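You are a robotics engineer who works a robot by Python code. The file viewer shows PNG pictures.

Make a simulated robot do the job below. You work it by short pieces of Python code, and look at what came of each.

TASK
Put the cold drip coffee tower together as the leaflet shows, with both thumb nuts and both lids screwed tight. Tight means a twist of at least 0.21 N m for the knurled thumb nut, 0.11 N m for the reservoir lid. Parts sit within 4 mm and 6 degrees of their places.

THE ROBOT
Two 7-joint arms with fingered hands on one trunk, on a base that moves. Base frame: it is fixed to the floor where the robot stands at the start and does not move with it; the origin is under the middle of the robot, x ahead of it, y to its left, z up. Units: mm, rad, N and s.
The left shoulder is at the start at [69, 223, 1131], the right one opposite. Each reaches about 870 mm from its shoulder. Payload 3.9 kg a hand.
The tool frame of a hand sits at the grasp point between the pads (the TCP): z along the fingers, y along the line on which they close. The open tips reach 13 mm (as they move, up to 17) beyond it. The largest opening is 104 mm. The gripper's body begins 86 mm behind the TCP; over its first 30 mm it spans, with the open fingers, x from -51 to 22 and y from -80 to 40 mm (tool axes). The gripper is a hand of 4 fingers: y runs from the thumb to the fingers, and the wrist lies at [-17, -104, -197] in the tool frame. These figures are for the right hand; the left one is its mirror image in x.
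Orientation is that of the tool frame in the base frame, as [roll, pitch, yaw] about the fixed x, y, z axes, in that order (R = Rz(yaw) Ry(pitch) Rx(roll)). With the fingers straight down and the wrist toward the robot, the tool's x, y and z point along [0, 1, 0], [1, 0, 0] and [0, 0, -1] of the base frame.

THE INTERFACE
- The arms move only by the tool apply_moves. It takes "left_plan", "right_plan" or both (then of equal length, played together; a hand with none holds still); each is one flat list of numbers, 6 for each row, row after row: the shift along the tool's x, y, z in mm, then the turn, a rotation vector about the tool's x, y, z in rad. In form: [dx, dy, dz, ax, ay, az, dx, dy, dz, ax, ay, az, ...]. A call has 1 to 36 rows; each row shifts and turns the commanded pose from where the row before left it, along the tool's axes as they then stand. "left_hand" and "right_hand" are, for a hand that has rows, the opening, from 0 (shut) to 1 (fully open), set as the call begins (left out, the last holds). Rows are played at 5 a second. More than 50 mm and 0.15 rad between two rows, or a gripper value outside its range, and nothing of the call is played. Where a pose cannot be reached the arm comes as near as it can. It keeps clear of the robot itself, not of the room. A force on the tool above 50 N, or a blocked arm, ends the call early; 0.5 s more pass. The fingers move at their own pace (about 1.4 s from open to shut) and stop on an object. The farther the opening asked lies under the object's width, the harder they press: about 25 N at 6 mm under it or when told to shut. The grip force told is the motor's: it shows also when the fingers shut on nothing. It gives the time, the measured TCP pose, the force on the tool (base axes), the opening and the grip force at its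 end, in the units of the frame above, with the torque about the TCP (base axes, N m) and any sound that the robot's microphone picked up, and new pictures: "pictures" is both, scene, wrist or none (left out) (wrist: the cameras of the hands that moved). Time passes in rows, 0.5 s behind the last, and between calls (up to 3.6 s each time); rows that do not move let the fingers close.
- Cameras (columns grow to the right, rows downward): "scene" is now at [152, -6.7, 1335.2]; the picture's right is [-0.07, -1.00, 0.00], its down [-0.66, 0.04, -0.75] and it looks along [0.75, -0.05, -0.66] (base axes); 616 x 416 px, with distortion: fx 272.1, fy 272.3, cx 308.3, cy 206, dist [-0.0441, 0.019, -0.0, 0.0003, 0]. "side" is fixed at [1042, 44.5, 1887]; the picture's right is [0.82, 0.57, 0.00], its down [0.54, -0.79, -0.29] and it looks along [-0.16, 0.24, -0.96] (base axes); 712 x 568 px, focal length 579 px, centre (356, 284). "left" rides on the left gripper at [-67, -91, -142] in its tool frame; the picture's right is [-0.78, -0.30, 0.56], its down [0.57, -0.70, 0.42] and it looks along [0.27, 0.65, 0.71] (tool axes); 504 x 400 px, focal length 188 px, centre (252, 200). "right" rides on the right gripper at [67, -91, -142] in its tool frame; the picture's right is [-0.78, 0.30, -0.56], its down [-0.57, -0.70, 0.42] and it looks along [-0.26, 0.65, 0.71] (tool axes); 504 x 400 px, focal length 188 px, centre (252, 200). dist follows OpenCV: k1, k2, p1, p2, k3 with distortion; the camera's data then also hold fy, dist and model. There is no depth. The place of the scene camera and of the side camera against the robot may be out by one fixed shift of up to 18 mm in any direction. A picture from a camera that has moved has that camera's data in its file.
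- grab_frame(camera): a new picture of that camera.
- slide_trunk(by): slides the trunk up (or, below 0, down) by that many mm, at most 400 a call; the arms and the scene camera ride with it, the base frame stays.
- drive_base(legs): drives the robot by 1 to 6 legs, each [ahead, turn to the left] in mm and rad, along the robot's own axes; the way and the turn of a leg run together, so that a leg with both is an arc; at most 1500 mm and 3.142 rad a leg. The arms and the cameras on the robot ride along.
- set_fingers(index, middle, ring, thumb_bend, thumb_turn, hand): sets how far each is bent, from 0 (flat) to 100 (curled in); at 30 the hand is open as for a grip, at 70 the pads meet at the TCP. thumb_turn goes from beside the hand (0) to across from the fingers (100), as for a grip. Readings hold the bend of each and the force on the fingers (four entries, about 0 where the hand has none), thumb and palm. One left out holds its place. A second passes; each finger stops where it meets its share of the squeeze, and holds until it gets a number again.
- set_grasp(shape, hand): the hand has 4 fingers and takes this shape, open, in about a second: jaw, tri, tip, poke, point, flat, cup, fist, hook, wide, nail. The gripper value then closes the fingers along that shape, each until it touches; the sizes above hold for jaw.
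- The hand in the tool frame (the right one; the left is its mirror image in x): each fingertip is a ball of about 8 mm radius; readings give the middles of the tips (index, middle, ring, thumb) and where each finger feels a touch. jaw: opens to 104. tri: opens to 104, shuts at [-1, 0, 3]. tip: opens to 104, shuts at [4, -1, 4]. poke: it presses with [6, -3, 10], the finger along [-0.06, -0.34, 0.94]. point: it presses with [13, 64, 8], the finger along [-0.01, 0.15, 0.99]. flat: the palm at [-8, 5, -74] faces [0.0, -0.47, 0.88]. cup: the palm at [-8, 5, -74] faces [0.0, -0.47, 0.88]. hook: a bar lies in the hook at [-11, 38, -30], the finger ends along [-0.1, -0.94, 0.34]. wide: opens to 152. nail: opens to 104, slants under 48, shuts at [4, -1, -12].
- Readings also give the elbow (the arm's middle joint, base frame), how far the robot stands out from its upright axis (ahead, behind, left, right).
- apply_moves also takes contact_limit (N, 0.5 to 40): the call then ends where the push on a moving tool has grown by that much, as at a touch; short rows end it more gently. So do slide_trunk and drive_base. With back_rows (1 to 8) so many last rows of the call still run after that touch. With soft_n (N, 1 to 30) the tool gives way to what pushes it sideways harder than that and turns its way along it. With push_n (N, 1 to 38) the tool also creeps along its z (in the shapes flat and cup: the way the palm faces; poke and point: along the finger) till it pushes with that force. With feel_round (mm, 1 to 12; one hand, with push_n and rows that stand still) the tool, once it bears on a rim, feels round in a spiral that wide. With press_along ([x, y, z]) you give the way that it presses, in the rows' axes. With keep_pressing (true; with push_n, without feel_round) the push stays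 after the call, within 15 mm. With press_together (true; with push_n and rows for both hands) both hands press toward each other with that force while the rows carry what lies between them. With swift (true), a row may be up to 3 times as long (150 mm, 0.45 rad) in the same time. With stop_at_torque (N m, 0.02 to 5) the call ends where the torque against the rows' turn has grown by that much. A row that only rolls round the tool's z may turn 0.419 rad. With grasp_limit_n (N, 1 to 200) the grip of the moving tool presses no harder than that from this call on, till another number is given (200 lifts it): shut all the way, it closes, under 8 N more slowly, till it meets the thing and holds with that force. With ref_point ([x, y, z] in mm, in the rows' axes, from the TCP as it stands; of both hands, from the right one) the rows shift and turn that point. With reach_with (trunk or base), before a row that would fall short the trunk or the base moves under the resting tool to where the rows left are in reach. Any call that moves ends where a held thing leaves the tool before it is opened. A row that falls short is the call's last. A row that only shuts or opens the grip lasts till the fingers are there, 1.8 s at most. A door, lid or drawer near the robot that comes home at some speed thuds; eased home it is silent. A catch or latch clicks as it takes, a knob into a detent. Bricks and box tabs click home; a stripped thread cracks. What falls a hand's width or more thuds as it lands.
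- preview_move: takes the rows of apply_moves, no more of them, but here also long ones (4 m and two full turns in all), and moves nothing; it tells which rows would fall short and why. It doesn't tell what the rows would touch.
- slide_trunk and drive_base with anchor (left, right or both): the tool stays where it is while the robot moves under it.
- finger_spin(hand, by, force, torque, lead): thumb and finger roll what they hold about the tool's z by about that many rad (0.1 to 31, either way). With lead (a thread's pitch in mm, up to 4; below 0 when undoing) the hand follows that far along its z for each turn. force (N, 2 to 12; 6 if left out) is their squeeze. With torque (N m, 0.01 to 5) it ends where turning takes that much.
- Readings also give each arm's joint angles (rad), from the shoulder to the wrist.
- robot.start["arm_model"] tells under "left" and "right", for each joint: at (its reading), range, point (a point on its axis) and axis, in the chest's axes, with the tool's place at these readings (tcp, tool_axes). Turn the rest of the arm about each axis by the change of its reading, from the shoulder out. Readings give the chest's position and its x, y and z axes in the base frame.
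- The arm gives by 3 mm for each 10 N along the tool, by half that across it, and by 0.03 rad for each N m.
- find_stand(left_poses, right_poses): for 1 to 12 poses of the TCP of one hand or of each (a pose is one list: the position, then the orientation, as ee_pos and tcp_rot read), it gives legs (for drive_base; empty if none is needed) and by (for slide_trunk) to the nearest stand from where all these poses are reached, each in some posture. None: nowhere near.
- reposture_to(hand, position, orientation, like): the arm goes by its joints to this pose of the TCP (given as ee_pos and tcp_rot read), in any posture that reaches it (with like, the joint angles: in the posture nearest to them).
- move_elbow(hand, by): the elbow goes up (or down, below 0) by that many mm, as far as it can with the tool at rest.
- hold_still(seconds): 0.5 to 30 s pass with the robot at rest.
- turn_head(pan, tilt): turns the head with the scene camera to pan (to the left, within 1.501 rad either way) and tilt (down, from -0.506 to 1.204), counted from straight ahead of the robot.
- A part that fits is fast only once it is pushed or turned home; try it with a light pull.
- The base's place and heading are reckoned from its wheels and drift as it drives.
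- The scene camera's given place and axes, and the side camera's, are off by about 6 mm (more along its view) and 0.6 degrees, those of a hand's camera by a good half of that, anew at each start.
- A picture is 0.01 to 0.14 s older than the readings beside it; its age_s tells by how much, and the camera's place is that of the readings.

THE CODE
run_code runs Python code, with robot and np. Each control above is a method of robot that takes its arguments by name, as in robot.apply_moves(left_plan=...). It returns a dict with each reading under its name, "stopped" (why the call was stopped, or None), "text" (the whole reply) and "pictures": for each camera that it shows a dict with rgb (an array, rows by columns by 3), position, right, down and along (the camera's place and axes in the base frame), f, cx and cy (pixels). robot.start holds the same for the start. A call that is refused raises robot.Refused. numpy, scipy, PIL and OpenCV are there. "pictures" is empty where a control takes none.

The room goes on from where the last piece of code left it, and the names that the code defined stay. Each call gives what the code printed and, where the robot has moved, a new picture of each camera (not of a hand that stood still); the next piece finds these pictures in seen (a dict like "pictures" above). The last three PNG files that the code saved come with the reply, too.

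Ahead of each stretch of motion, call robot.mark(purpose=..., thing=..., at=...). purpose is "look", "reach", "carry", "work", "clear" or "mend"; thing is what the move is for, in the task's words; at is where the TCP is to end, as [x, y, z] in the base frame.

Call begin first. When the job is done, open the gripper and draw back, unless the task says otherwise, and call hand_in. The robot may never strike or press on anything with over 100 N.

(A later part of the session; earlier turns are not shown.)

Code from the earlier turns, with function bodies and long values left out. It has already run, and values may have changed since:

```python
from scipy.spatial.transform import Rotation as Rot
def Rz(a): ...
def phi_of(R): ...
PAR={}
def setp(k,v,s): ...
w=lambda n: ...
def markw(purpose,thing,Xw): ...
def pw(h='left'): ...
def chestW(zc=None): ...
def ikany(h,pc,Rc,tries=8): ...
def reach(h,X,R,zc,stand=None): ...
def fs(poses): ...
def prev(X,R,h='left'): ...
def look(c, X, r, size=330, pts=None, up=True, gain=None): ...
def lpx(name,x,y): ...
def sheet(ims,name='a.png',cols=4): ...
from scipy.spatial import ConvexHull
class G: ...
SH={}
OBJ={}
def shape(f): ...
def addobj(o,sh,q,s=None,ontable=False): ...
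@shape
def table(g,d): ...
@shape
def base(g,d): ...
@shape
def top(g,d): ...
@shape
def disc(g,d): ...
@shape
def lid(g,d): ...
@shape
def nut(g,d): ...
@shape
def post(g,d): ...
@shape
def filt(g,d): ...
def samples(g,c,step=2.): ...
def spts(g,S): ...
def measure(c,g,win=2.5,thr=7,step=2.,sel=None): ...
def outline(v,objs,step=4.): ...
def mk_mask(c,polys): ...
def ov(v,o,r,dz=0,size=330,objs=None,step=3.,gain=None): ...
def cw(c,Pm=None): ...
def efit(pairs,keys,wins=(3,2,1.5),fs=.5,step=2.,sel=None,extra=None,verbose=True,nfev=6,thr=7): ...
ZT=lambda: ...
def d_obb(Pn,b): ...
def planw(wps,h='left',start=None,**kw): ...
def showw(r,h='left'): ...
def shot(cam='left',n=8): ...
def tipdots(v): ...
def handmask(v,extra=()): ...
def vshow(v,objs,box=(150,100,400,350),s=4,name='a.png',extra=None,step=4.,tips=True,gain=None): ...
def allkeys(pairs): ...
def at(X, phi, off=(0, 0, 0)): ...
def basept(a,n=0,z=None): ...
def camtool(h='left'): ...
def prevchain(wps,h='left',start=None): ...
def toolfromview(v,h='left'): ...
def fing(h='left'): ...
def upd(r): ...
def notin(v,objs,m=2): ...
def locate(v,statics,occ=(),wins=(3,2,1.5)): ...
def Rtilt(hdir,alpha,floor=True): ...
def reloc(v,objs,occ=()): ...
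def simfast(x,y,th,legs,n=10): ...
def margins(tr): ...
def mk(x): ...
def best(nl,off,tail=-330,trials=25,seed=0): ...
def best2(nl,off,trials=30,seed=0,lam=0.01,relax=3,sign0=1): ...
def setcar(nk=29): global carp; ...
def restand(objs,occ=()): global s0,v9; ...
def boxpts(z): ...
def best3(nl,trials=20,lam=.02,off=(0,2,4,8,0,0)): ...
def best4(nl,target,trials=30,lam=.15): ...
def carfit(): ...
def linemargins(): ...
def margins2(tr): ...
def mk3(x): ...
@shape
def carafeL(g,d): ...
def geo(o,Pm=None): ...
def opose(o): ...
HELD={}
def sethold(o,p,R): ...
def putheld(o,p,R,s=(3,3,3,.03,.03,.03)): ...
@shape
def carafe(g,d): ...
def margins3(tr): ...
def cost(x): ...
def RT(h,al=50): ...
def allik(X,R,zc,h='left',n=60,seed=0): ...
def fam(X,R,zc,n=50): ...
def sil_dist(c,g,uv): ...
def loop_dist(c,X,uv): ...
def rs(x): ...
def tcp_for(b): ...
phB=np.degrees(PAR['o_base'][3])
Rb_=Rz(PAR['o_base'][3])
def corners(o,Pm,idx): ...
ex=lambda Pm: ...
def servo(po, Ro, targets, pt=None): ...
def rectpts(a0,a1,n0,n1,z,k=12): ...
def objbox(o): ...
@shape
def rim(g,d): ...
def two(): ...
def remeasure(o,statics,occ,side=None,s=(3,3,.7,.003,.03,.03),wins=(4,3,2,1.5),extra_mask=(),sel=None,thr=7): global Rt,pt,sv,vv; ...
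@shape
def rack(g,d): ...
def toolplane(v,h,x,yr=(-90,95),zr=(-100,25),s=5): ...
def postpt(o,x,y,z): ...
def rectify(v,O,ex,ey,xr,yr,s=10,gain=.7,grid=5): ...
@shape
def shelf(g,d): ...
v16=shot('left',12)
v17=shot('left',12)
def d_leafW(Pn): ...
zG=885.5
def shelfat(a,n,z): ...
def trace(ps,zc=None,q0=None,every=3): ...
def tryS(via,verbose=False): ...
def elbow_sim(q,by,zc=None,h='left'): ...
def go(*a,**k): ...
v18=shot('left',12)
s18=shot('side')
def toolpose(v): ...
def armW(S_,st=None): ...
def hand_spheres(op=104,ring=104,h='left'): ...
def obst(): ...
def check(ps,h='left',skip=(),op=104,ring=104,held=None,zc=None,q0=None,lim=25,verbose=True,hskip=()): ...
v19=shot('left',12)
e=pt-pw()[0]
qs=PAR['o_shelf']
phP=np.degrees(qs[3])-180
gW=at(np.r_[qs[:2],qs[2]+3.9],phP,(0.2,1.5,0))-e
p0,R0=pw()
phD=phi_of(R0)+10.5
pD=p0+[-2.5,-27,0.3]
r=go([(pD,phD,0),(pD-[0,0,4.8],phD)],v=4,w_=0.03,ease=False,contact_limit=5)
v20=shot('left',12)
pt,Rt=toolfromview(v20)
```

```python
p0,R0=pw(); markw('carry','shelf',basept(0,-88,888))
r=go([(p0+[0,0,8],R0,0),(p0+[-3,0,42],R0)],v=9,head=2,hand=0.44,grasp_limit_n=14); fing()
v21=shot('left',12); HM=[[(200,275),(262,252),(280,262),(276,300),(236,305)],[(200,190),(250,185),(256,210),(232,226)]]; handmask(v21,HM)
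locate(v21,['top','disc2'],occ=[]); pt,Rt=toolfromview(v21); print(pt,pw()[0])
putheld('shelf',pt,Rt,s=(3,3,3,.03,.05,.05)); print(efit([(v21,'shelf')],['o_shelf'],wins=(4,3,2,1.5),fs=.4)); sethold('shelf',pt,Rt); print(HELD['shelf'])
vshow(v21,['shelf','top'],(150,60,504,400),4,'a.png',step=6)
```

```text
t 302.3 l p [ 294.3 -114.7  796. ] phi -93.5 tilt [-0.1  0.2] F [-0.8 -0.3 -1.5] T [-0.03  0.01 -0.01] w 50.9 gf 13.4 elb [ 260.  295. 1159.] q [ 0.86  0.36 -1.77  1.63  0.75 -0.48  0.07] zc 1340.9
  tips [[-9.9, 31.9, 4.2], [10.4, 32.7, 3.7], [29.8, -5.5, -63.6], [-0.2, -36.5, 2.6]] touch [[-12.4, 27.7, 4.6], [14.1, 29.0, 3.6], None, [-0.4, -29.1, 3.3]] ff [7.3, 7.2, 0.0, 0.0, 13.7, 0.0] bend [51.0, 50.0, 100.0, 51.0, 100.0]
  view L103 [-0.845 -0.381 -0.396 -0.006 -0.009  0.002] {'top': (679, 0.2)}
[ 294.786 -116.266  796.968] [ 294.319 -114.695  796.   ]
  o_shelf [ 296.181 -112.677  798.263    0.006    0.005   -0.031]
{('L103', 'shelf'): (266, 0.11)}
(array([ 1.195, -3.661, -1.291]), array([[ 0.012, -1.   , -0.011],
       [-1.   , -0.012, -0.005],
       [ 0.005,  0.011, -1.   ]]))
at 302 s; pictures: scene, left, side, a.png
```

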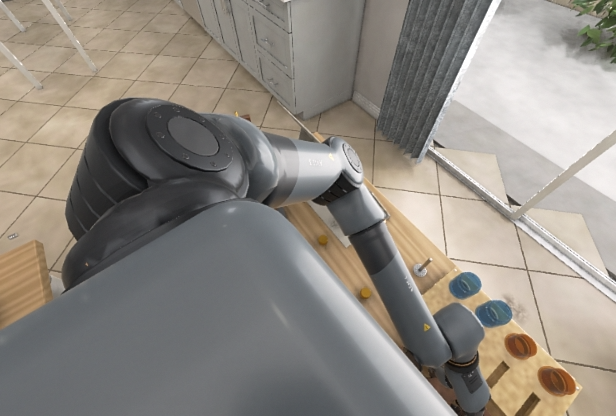

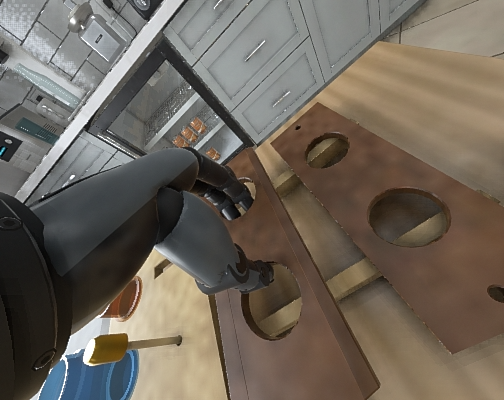

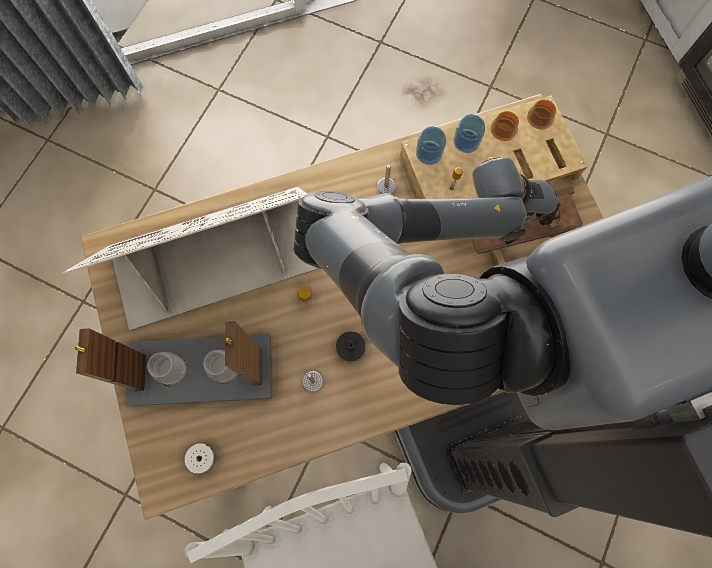

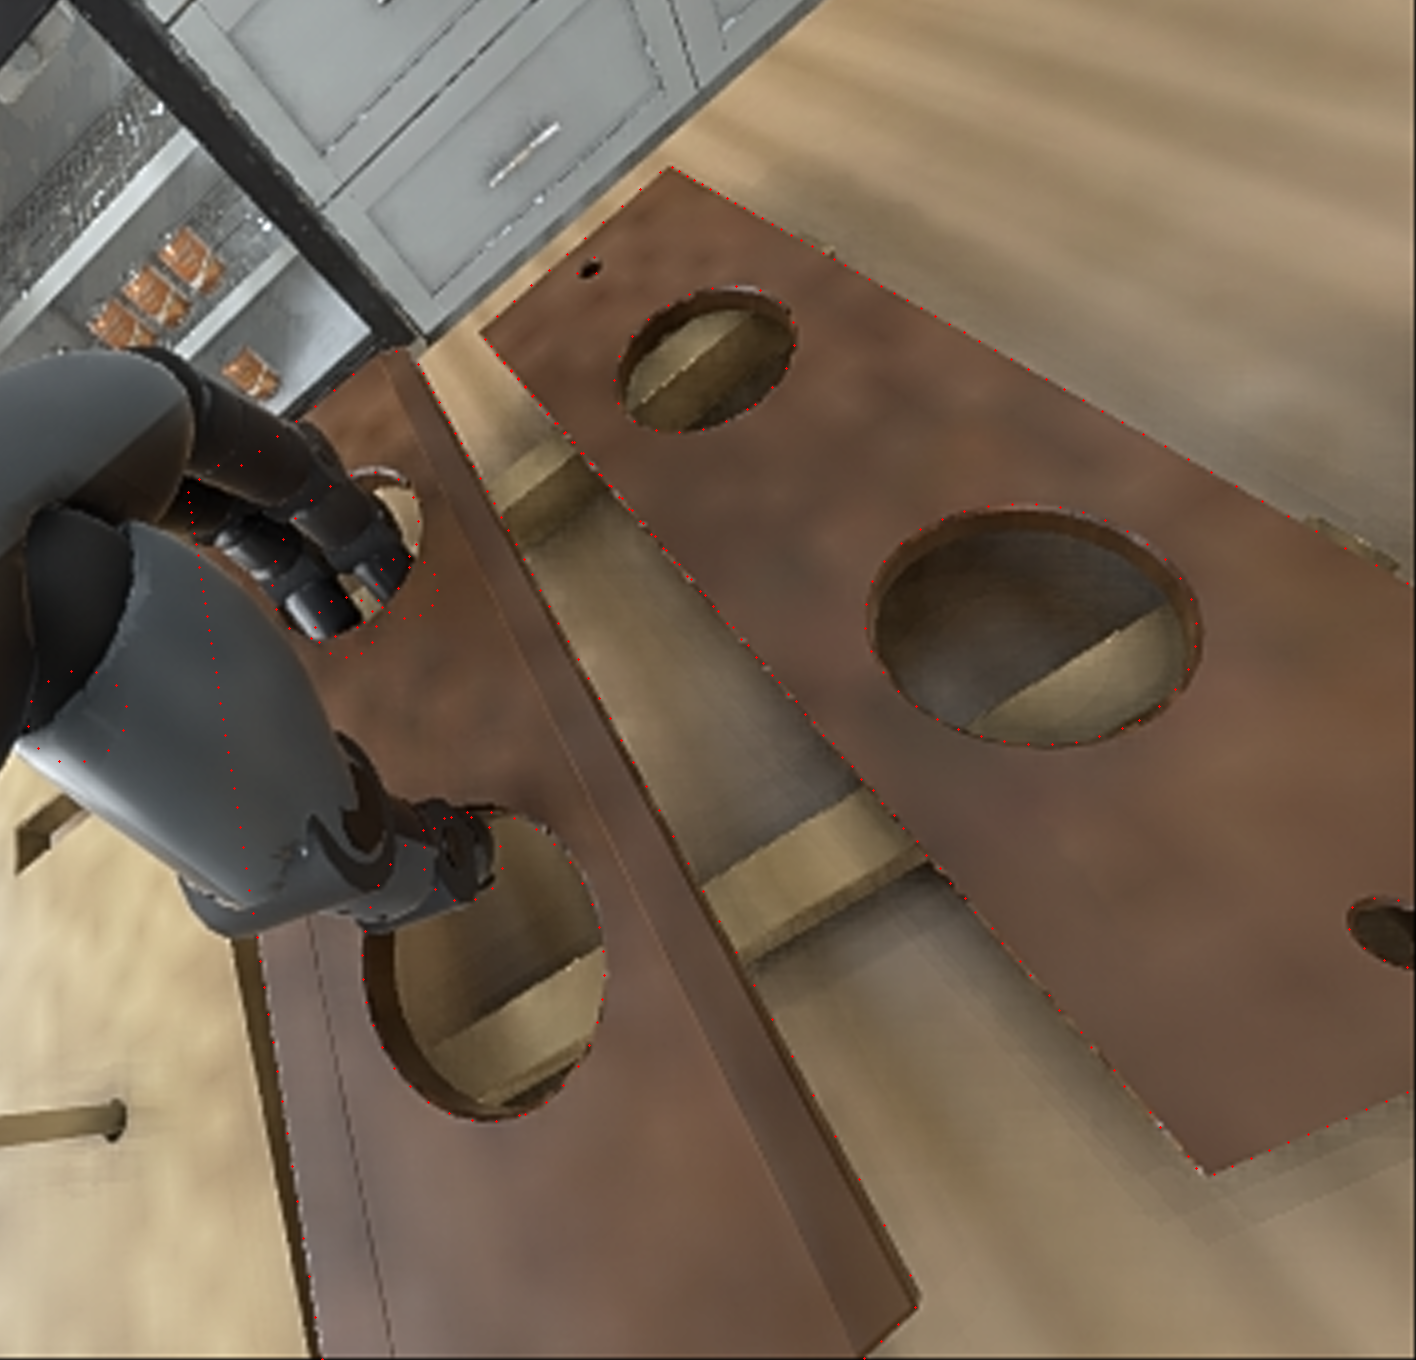

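```python
tS,RS=HELD['shelf']; phT=phB-180
helds=(np.array([tS+RS@[x,y,-4.5] for x in np.linspace(-108,108,13) for y in(37.5,0,-44.5)]+[tS+RS@[s*117,y,-4.5] for s in(-1,1) for y in(-39,-44.5)]),np.full(43,4.5))
def shelfpose(a,n,z):   # TCP pose for the shelf's mid-plane centre at (a,n,z), square to the base
    R=Rb_@RS.T; return basept(a,n,z+4.5)-R@tS,R
p0,R0=pw(); print(shelfpose(0,-88,zG))
for vx in (280,300,320):
    wS=[(p0+[0,25,55],R0,40),(np.array([vx,200,885.]),phT+5,100),shelfpose(-140,-94,905)+(50,),shelfpose(-40,-91,900)+(25,),shelfpose(0,-88,zG+0.5)]
    rows,ps=planw(wS,v=26); q=check(ps,op=54,ring=-30,held=helds,skip=('shelf','top'),lim=30)
    q=check([shelfpose(0,n,zG) for n in np.arange(-85,1,5)],op=54,ring=-30,skip=('shelf',),q0=q,lim=40)
trace(ps); prevchain(wS+[shelfpose(0,0,zG)])
```

```text
(array([313.238, 566.264, 888.704]), array([[ 0.965, -0.261, -0.01 ],
       [-0.261, -0.965,  0.008],
       [-0.011, -0.005, -1.   ]]))
rows 30 ikfail [] q [ 0.94  1.4  -1.75  1.09  2.6  -1.29 -2.45] min|q6| 0.12 elbow [ 160.  504. 1328.] near {('held', 'rack'): (28, 0), ('held', 'gus1'): (23, 15), ('held', 'post1'): (12, 29), ('held', 'gus2b'): (11, 27), ('held', 'gus2'): (18, 29), ('held', 'post2'): (11, 29), ('hand', 'post2_stud'): (19, 29), ('hand', 'leaflet'): (23, 29)}
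rows 18 ikfail [] q [ 0.86  1.57 -1.79  1.25  2.62 -1.23 -2.58] min|q6| 1.23 elbow [ 116.  519. 1350.] near {('hand', 'post2'): (23, 14), ('hand', 'post2_stud'): (15, 4), ('hand', 'leaflet'): (26, 0), ('arm', 'post2_stud'): (24, 17)}
rows 30 ikfail [] q [ 0.93  1.4  -1.73  1.1   2.59 -1.29 -2.45] min|q6| 0.15 elbow [ 158.  505. 1327.] near {('held', 'rack'): (28, 0), ('held', 'gus1'): (18, 15), ('held', 'post1'): (12, 29), ('held', 'gus2b'): (11, 27), ('held', 'gus2'): (18, 29), ('held', 'post2'): (11, 29), ('hand', 'post2_stud'): (19, 29), ('hand', 'leaflet'): (23, 29)}
rows 18 ikfail [] q [ 0.85  1.57 -1.77  1.25  2.62 -1.23 -2.57] min|q6| 1.23 elbow [ 114.  519. 1350.] near {('hand', 'post2'): (23, 14), ('hand', 'post2_stud'): (15, 4), ('hand', 'leaflet'): (26, 0), ('arm', 'post2_stud'): (24, 16)}
rows 30 ikfail [] q [ 0.92  1.4  -1.71  1.1   2.58 -1.29 -2.44] min|q6| 0.17 elbow [ 157.  505. 1327.] near {('held', 'rack'): (28, 0), ('held', 'gus1'): (18, 15), ('held', 'gus1b'): (16, 15), ('hand', 'leaflet'): (23, 29), ('held', 'post1'): (12, 29), ('held', 'gus2b'): (11, 27), ('held', 'gus2'): (18, 29), ('held', 'post2'): (11, 29), ('hand', 'post2_stud'): (19, 29)}
rows 18 ikfail [] q [ 0.83  1.57 -1.75  1.25  2.61 -1.23 -2.57] min|q6| 1.23 elbow [ 113.  520. 1349.] near {('hand', 'post2'): (23, 14), ('hand', 'post2_stud'): (15, 4), ('hand', 'leaflet'): (26, 0), ('arm', 'post2_stud'): (24, 16)}
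0 [ 294. -109.  809.] -93 [ 0.88  0.39 -1.77  1.68  0.76 -0.49  0.07] [ 265.  302. 1166.] 
3 [297. -55. 855.] -94 [ 0.96  0.62 -1.77  1.93  0.8  -0.51  0.05] [ 271.  359. 1207.] 
6 [304.  20. 864.] -96 [ 1.05  0.84 -1.86  2.06  0.94 -0.39 -0.11] [ 265.  407. 1256.] 
9 [311.  96. 873.] -98 [ 1.26  1.   -2.07  2.13  1.27 -0.23 -0.43] [ 265.  430. 1322.] 
12 [314. 171. 881.] -100 [ 1.3   1.18 -2.04  2.13  1.91 -0.33 -1.14] [ 235.  461. 1352.] 
15 [310. 246. 890.] -102 [ 1.18  1.38 -1.89  2.09  2.12 -0.54 -1.5 ] [ 182.  494. 1358.] 
18 [299. 321. 897.] -103 [ 1.11  1.53 -1.83  2.02  2.27 -0.7  -1.77] [ 144.  510. 1371.] 
21 [287. 395. 905.] -104 [ 1.06  1.62 -1.8   1.89  2.38 -0.86 -2.  ] [ 119.  517. 1380.] 
24 [291. 471. 906.] -105 [ 1.02  1.61 -1.77  1.65  2.47 -1.04 -2.2 ] [ 120.  517. 1374.] 
27 [309. 544. 897.] -105 [ 0.95  1.48 -1.73  1.26  2.56 -1.22 -2.38] [ 145.  510. 1344.] 
29 [313. 566. 889.] -105 [ 0.92  1.4  -1.71  1.1   2.58 -1.29 -2.44] [ 157.  505. 1327.] 
preview: every row is in reach (of 12)
at 302 s; pictures: scene, side
```

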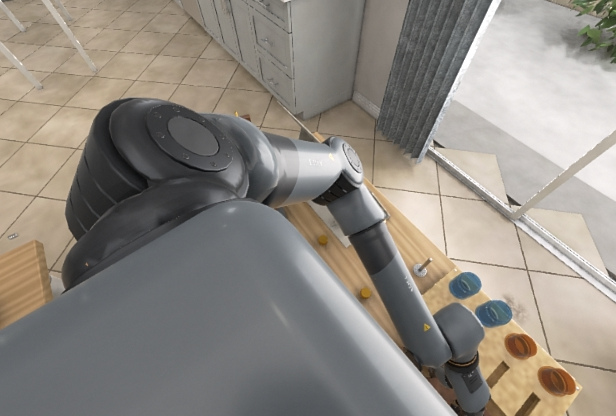

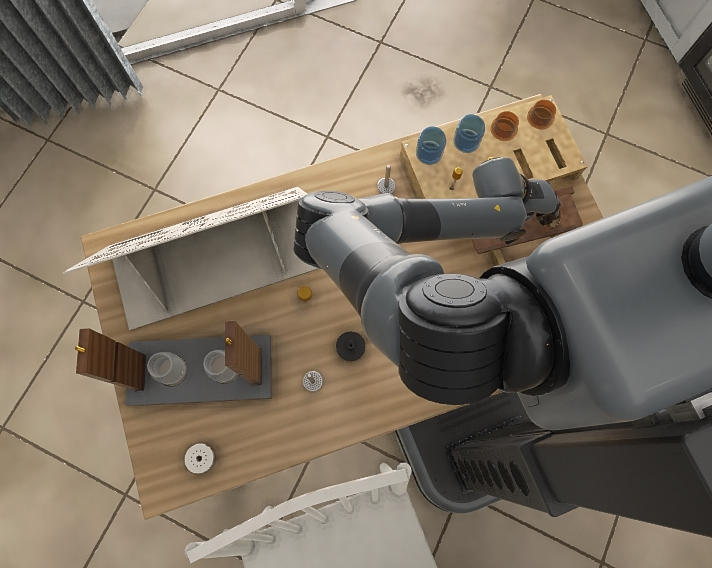

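```python
best=None
for vx,vz in ((300,930),(300,960),(315,945),(315,980)):
    wS=[(p0+[0,20,70],R0,40),(np.array([vx,60,vz]),phT+8,90),(np.array([285,290,vz-20.]),phT+2,80),shelfpose(-130,-94,912)+(50,),shelfpose(-40,-92,902)+(25,),shelfpose(0,-88,zG+0.5)]
    rows,ps=planw(wS,v=25); q=check(ps,op=54,ring=-30,held=helds,skip=('shelf','top'),lim=22)
```

```text
rows 32 ikfail [] q [ 0.93  1.4  -1.73  1.1   2.59 -1.29 -2.45] min|q6| 0.34 elbow [ 158.  505. 1327.] near {('held', 'post1'): (12, 31), ('held', 'gus2b'): (10, 29), ('held', 'gus2'): (18, 31), ('held', 'post2'): (11, 31), ('hand', 'post2_stud'): (19, 31)}
rows 33 ikfail [] q [ 0.93  1.4  -1.74  1.1   2.59 -1.29 -2.45] min|q6| 0.41 elbow [ 159.  504. 1328.] near {('held', 'post1'): (12, 32), ('held', 'gus2b'): (10, 30), ('held', 'post2'): (11, 32), ('held', 'gus2'): (18, 32), ('hand', 'post2_stud'): (19, 32)}
rows 32 ikfail [] q [ 0.92  1.4  -1.72  1.1   2.58 -1.29 -2.44] min|q6| 0.38 elbow [ 157.  505. 1327.] near {('held', 'post1'): (12, 31), ('held', 'gus2b'): (10, 29), ('held', 'gus2'): (18, 31), ('held', 'post2'): (11, 31), ('hand', 'post2_stud'): (19, 31)}
rows 33 ikfail [] q [ 0.92  1.4  -1.72  1.1   2.58 -1.29 -2.44] min|q6| 0.45 elbow [ 158.  505. 1327.] near {('held', 'post1'): (12, 32), ('held', 'gus2b'): (10, 30), ('held', 'gus2'): (18, 32), ('held', 'post2'): (11, 32), ('hand', 'post2_stud'): (19, 32)}
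at 302 s; pictures: none, as the robot has not moved
```

```python
vx,vz=305,940
wS=[(p0+[0,20,70],R0,40),(np.array([vx,60,vz]),phT+8,90),(np.array([285,290,vz-20.]),phT+2,80),shelfpose(-130,-96,912)+(50,),shelfpose(-40,-94,902)+(25,),shelfpose(0,-90,zG+0.5)]
markw('carry','shelf',wS[-1][0])
r=go(wS,v=24); fing()
v22=shot('left',12); s22=shot('side'); handmask(v22,HM); putheld('shelf',*pw())
vshow(v22,['shelf','post1','post2','base'],(130,0,504,400),3.6,'a.png',step=6,tips=False)
```

```text
t 309.3 l p [311.7 565.8 887.1] phi -105.1 tilt [-0.3  0.3] F [ 0.2  0.6 -0.5] T [ 0.01  0.03 -0.02] w 50.7 gf 14.0 elb [ 154.  505. 1324.] q [ 0.89  1.41 -1.68  1.11  2.57 -1.29 -2.44] zc 1338.4
  tips [[-9.9, 31.9, 4.2], [10.4, 32.7, 3.7], [29.8, -5.5, -63.6], [-0.2, -36.5, 2.6]] touch [[-11.8, 28.2, 3.7], [14.1, 29.0, 4.0], None, [0.5, -29.8, 2.7]] ff [7.5, 7.2, 0.0, 0.1, 13.5, 0.1] bend [51.0, 50.0, 100.0, 51.0, 100.0]
at 309 s; pictures: scene, left, side, a.png
```

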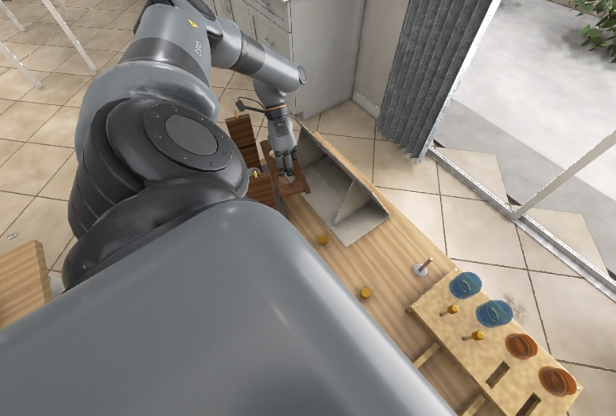

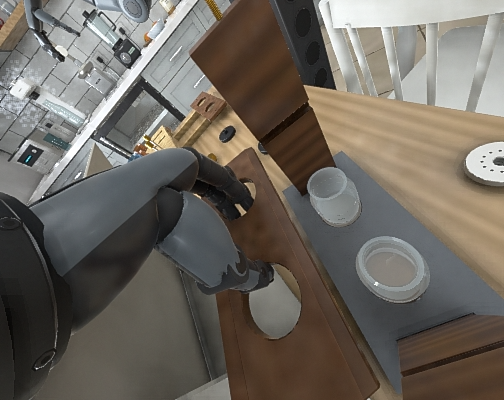

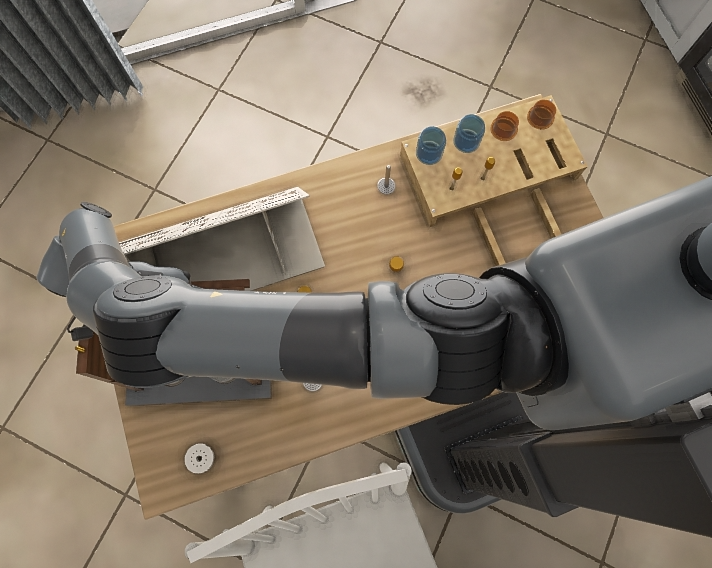

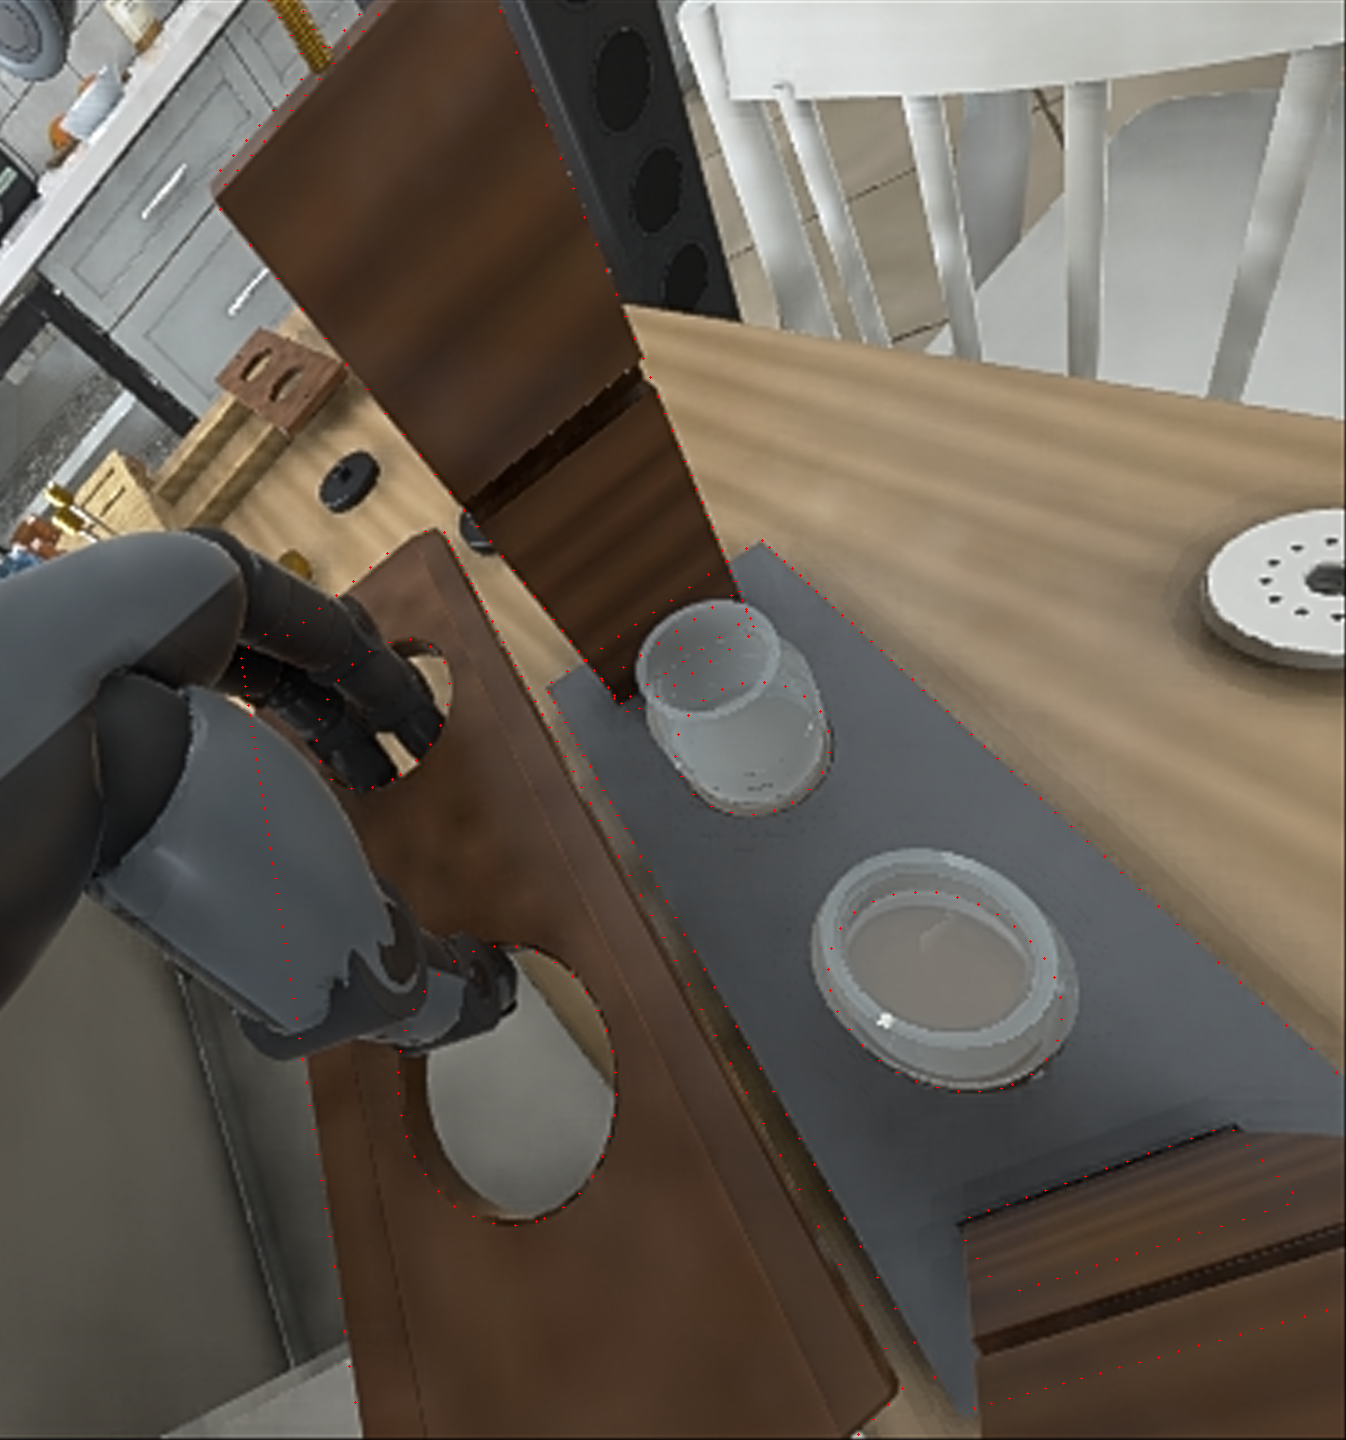

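```python
def shelfmeasure(v):
    global pt,Rt
    locate(v,['base','post1','disc1','post2'],occ=[]) if 0 else None
    setp('v_'+v,np.zeros(6),[1.5,1.5,1.5,.003,.003,.003])
    zt=ZT()+PAR['d_base'][2]; n1=notin(v,['car1','car2','shelf'])
    sel={'base':notin(v,['car1','car2','post1','post2','shelf']),'post1':lambda X,p:(X[:,2]>zt+1)&n1(X,p),'post2':lambda X,p:(X[:,2]>zt+1)&n1(X,p)}
    st=efit([(v,o) for o in('base','post1','post2','disc1')],['v_'+v],wins=(3,2,1.5),sel=sel,verbose=False,fs=.4); print(PAR['v_'+v],st)
    pt,Rt=toolfromview(v); print(pt-pw()[0],Rot.from_matrix(Rt@pw()[1].T).as_rotvec())
    putheld('shelf',pt,Rt,s=(2,2,2,.02,.03,.03)); print(efit([(v,'shelf')],['o_shelf'],wins=(3,2,1.5),fs=.4,sel={'shelf':notin(v,['post2'])}))
    po,Ro=opose('shelf'); f=lambda X:(Rb_.T@(po+Ro@X-basept(0,0,0))).round(1)
    print('centre',f([0,0,-4.5]),'lead near',f([-109.4,42,-4.5]),'lead far',f([109.4,42,-4.5]),'axes',(Rb_.T@Ro).round(3).tolist()); return po,Ro
po,Ro=shelfmeasure(v22)
for o in ('post1','post2'): 
    p_,R_=opose(o); print(o,'face at groove',(Rb_.T@(p_+R_@[7.54,0,156]-basept(0,0,0))).round(1))
p_,R_=opose('post1'); O=p_+R_@[7.54,0,0]-R_[:,2]*p_[2]
a=rectify(v22,O,R_[:,1],R_[:,2],(-45,45),(865,905),s=10)
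p_,R_=opose('post2'); O=p_+R_@[7.54,0,0]-R_[:,2]*p_[2]
b=rectify(v22,O,R_[:,1],R_[:,2],(-45,45),(865,905),s=10)
sheet([a,b],'a.png',2); vshow(v22,['shelf','post1','post2','base'],(200,60,504,400),4.5,'b.png',step=6,tips=False)
```

```text
[ 0.932 -1.944 -0.144 -0.     0.002 -0.007] {('L104', 'post1'): (255, 0.08), ('L104', 'disc1'): (51, 0.19)}
[ 0.311 -2.423 -0.85 ] [-0.001  0.002 -0.006]
  o_shelf [313.929 564.589 886.583  -0.003   0.018   0.021]
{('L104', 'shelf'): (132, 0.09)}
centre [ -5.1 -87.9 882.1] lead near [-114.1  -44.9  882.1] lead far [104.7 -46.8 883.9] axes [[1.0, 0.008, -0.008], [-0.009, 1.0, -0.022], [0.008, 0.022, 1.0]]
post1 face at groove [-106.4    0.3  885.3]
post2 face at groove [105.8   0.  885.6]
at 309 s; pictures: a.png, b.png
```

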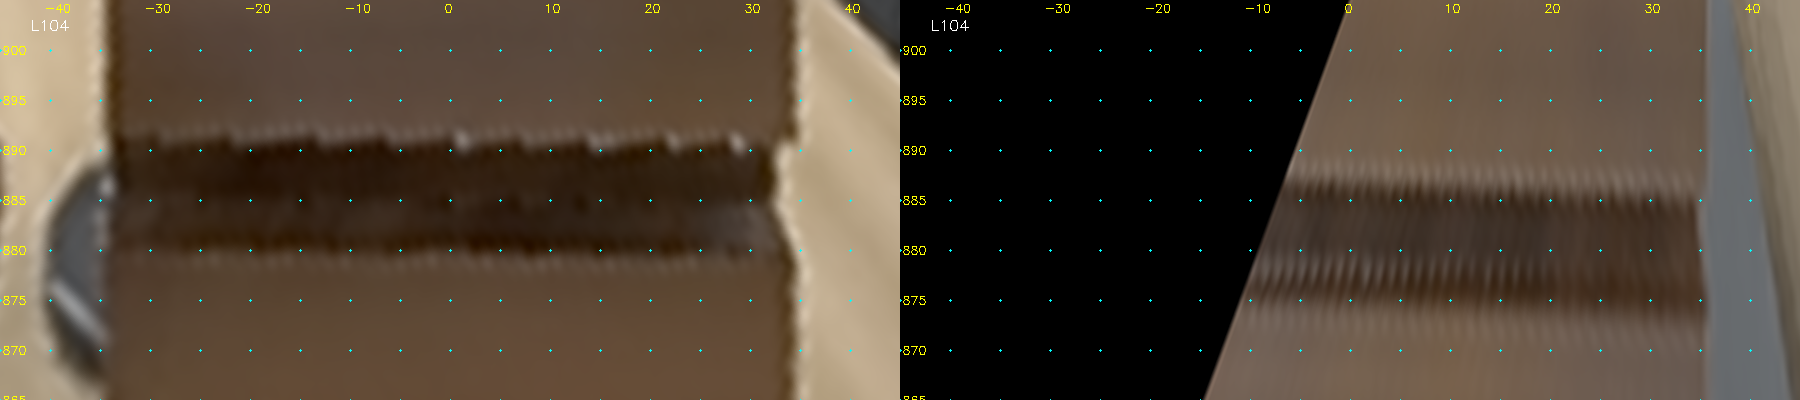

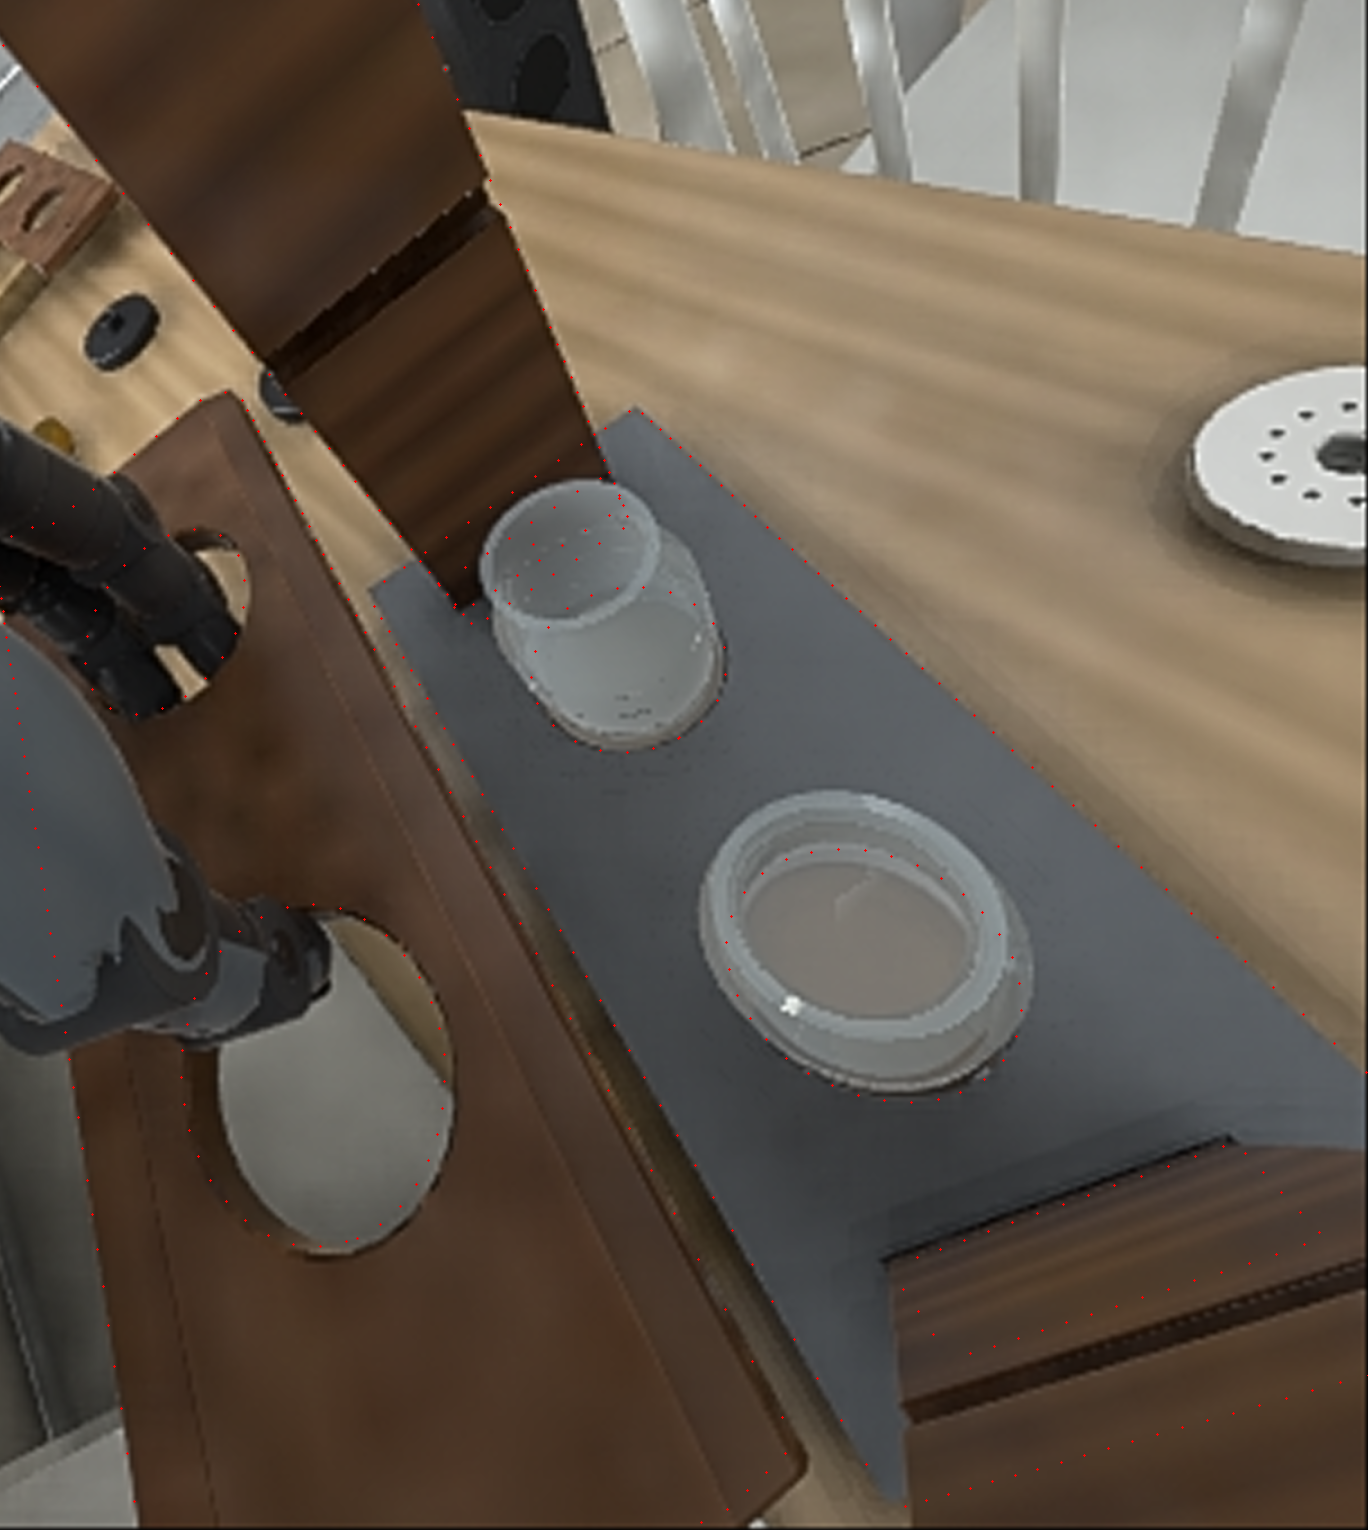

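```python
def notin(v,objs,m=2):
    c=w(v); C=np.array(c['position']); B=[]
    for o in objs:
        g=G(); SH[OBJ[o]](g,PAR.get('d_'+OBJ[o])); V_=np.vstack(g.V); po,Ro=opose(o)
        for ix in g.parts:
            hl=ConvexHull(V_[ix]+np.random.default_rng(0).normal(0,1e-3,(len(ix),3))); eq=np.unique(hl.equations.round(3),axis=0); B.append((eq[:,:3]@Ro.T,eq[:,3]-(eq[:,:3]@Ro.T)@po))
    def f(X,p):
        ok=np.ones(len(X),bool); Dv=X-C; mm=m*np.linalg.norm(Dv,axis=1)[:,None]/c['f']*0.7
        for N,d in B:
            den=Dv@N.T; num=-(N@C+d)[None]+mm; t=num/np.where(np.abs(den)<1e-9,1e-9,den)
            t0=np.where(den<0,t,-1e9).max(1); t1=np.where(den>0,t,1e9).min(1); ok&=~((np.maximum(t0,0)<np.minimum(t1,1.02)))
        return ok
    return f
PAR['v_'+v22][:]=0; putheld('shelf',*pw())
po,Ro=shelfmeasure(v22)
vshow(v22,['shelf','post1','post2','base'],(200,60,504,400),4.5,'b.png',step=6,tips=False)
```

```text
[ 0.265 -1.543  0.168  0.     0.    -0.004] {('L104', 'base'): (245, 0.08), ('L104', 'post1'): (255, 0.16), ('L104', 'disc1'): (50, 0.19)}
[ 0.257 -1.776 -0.546] [-0.    -0.    -0.003]
  o_shelf [313.954 567.057 887.835   0.      0.014   0.02 ]
{('L104', 'shelf'): (264, 0.18)}
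centre [ -2.7 -87.2 883.3] lead near [-112.   -45.   883.4] lead far [106.8 -45.5 884.8] axes [[1.0, 0.002, -0.007], [-0.002, 1.0, -0.019], [0.006, 0.019, 1.0]]
at 309 s; pictures: b.png
```

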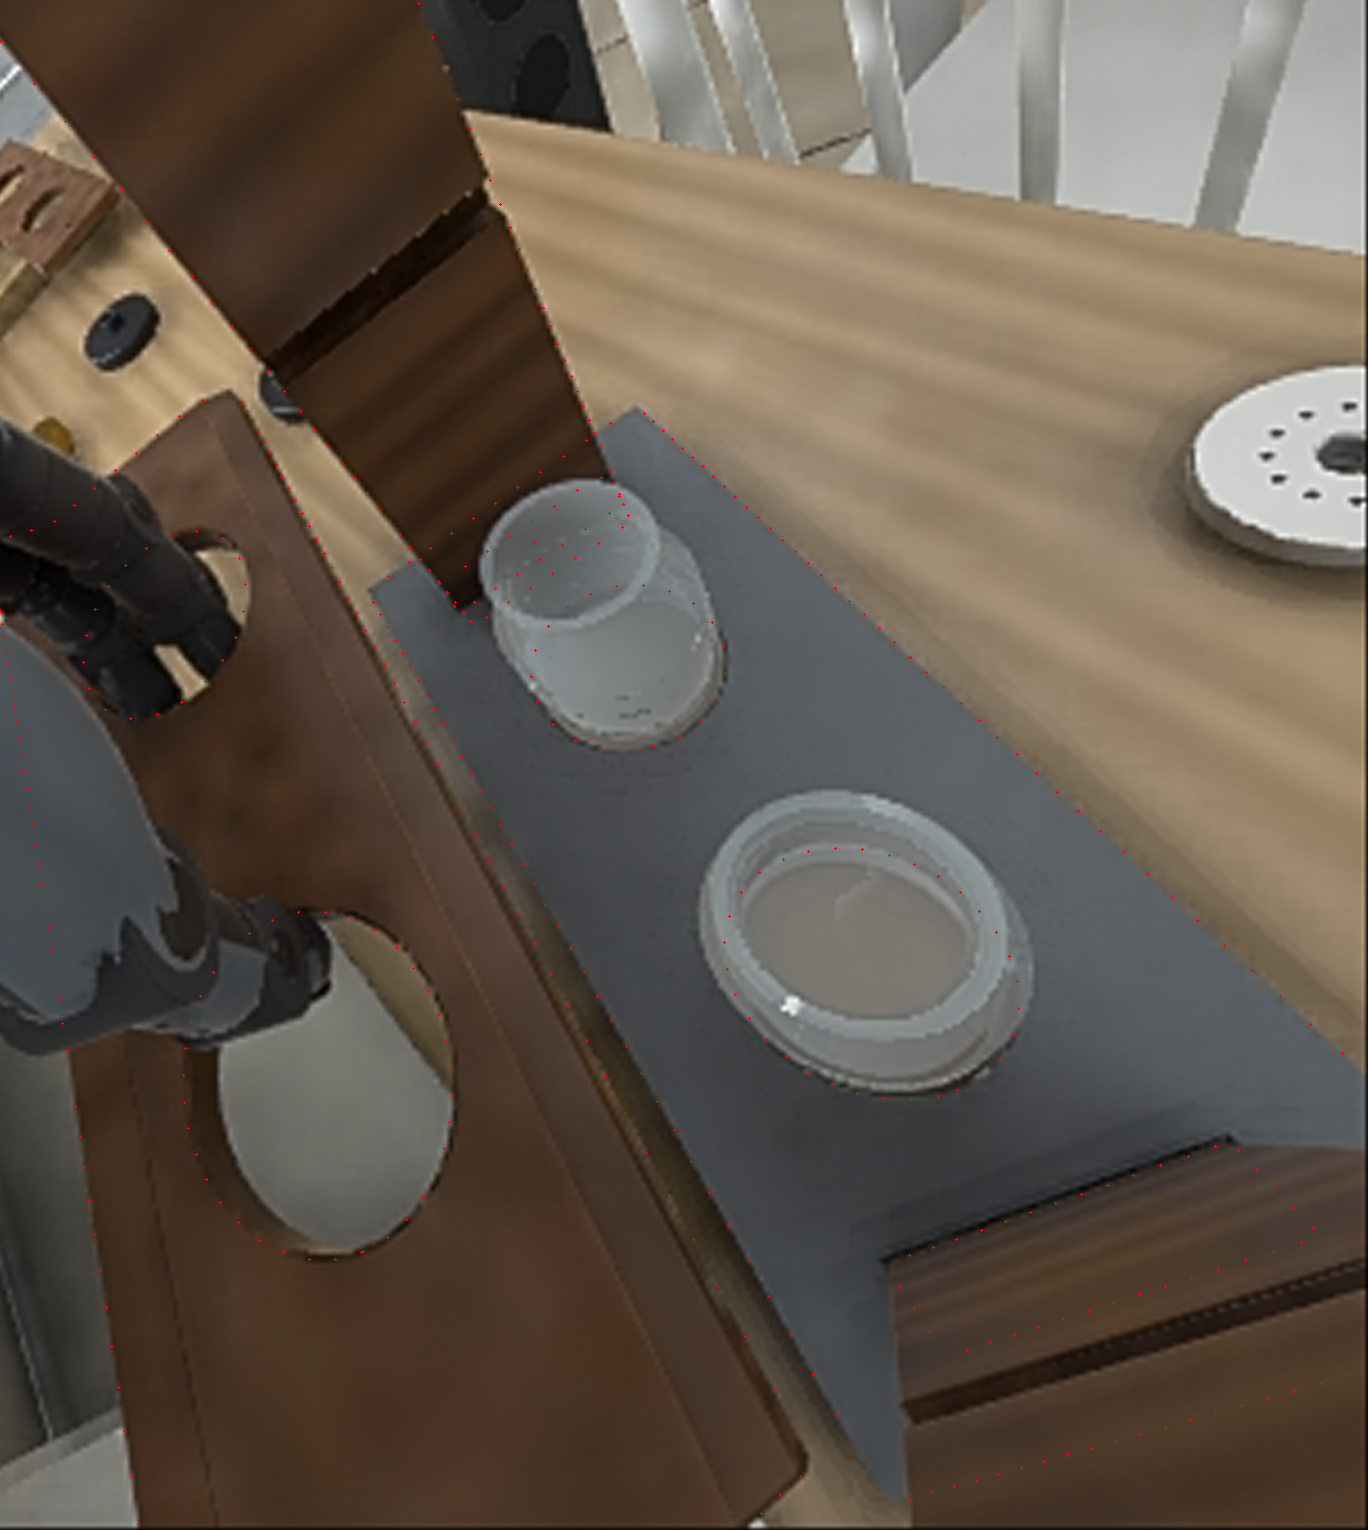

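```python
po,Ro=opose('shelf'); Ro=Rot.from_rotvec(Rb_@[-0.009,0.003,0]).as_matrix()@Ro; po=po+Rb_@[0.3,0,0.8]; sethold('shelf',pt,Rt); HELD['shelf']=(Rt.T@(po-pt),Rt.T@Ro)
wps=servo(po,Ro,[(basept(-0.3,-82,zG+4.5+0.3),Rb_,2),(basept(-0.3,-69,zG+4.5+0.3),Rb_)],pt)
markw('carry','shelf',shelfpose(0,0,zG)[0])
r=go(wps,v=3,ease=False,contact_limit=2.5); fing()
v23=shot('left',12); handmask(v23,HM); putheld('shelf',*pw()); po,Ro=shelfmeasure(v23)
vshow(v23,['shelf','post1','post2','base'],(170,0,504,400),3.8,'b.png',step=8,tips=False)
```

```text
t 311.1 l p [295.8 573.2 888.3] phi -105.0 tilt [0. 0.] F [ 0.  -0.6 -0.3] T [ 0.   -0.02  0.01] w 50.7 gf 13.5 elb [ 137.  510. 1326.] q [ 0.82  1.46 -1.6   1.14  2.54 -1.29 -2.45] zc 1340.0
  tips [[-9.9, 31.9, 4.2], [10.4, 32.7, 3.7], [29.8, -5.5, -63.6], [-0.2, -36.5, 2.6]] touch [[-12.0, 28.1, 3.8], [13.4, 29.5, 4.3], None, [0.2, -30.6, 3.1]] ff [7.6, 7.3, 0.0, 0.1, 13.4, 0.0] bend [51.0, 51.0, 100.0, 51.0, 100.0]
[ 0.372 -1.421 -1.208 -0.001  0.003 -0.003] {('L106', 'base'): (134, 0.1), ('L106', 'post1'): (270, 0.1), ('L106', 'disc1'): (78, 0.3)}
[-0.843 -3.102 -2.879] [ 0.002  0.003 -0.003]
  o_shelf [297.921 571.956 883.432  -0.014  -0.038  -0.034]
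{('L106', 'shelf'): (256, 0.19)}
centre [ -2.5 -70.7 878.9] lead near [-111.2  -27.   880.1] lead far [107.5 -30.5 874.7] axes [[1.0, 0.015, 0.025], [-0.016, 0.999, 0.037], [-0.025, -0.037, 0.999]]
at 311 s; pictures: scene, left, side, b.png
```

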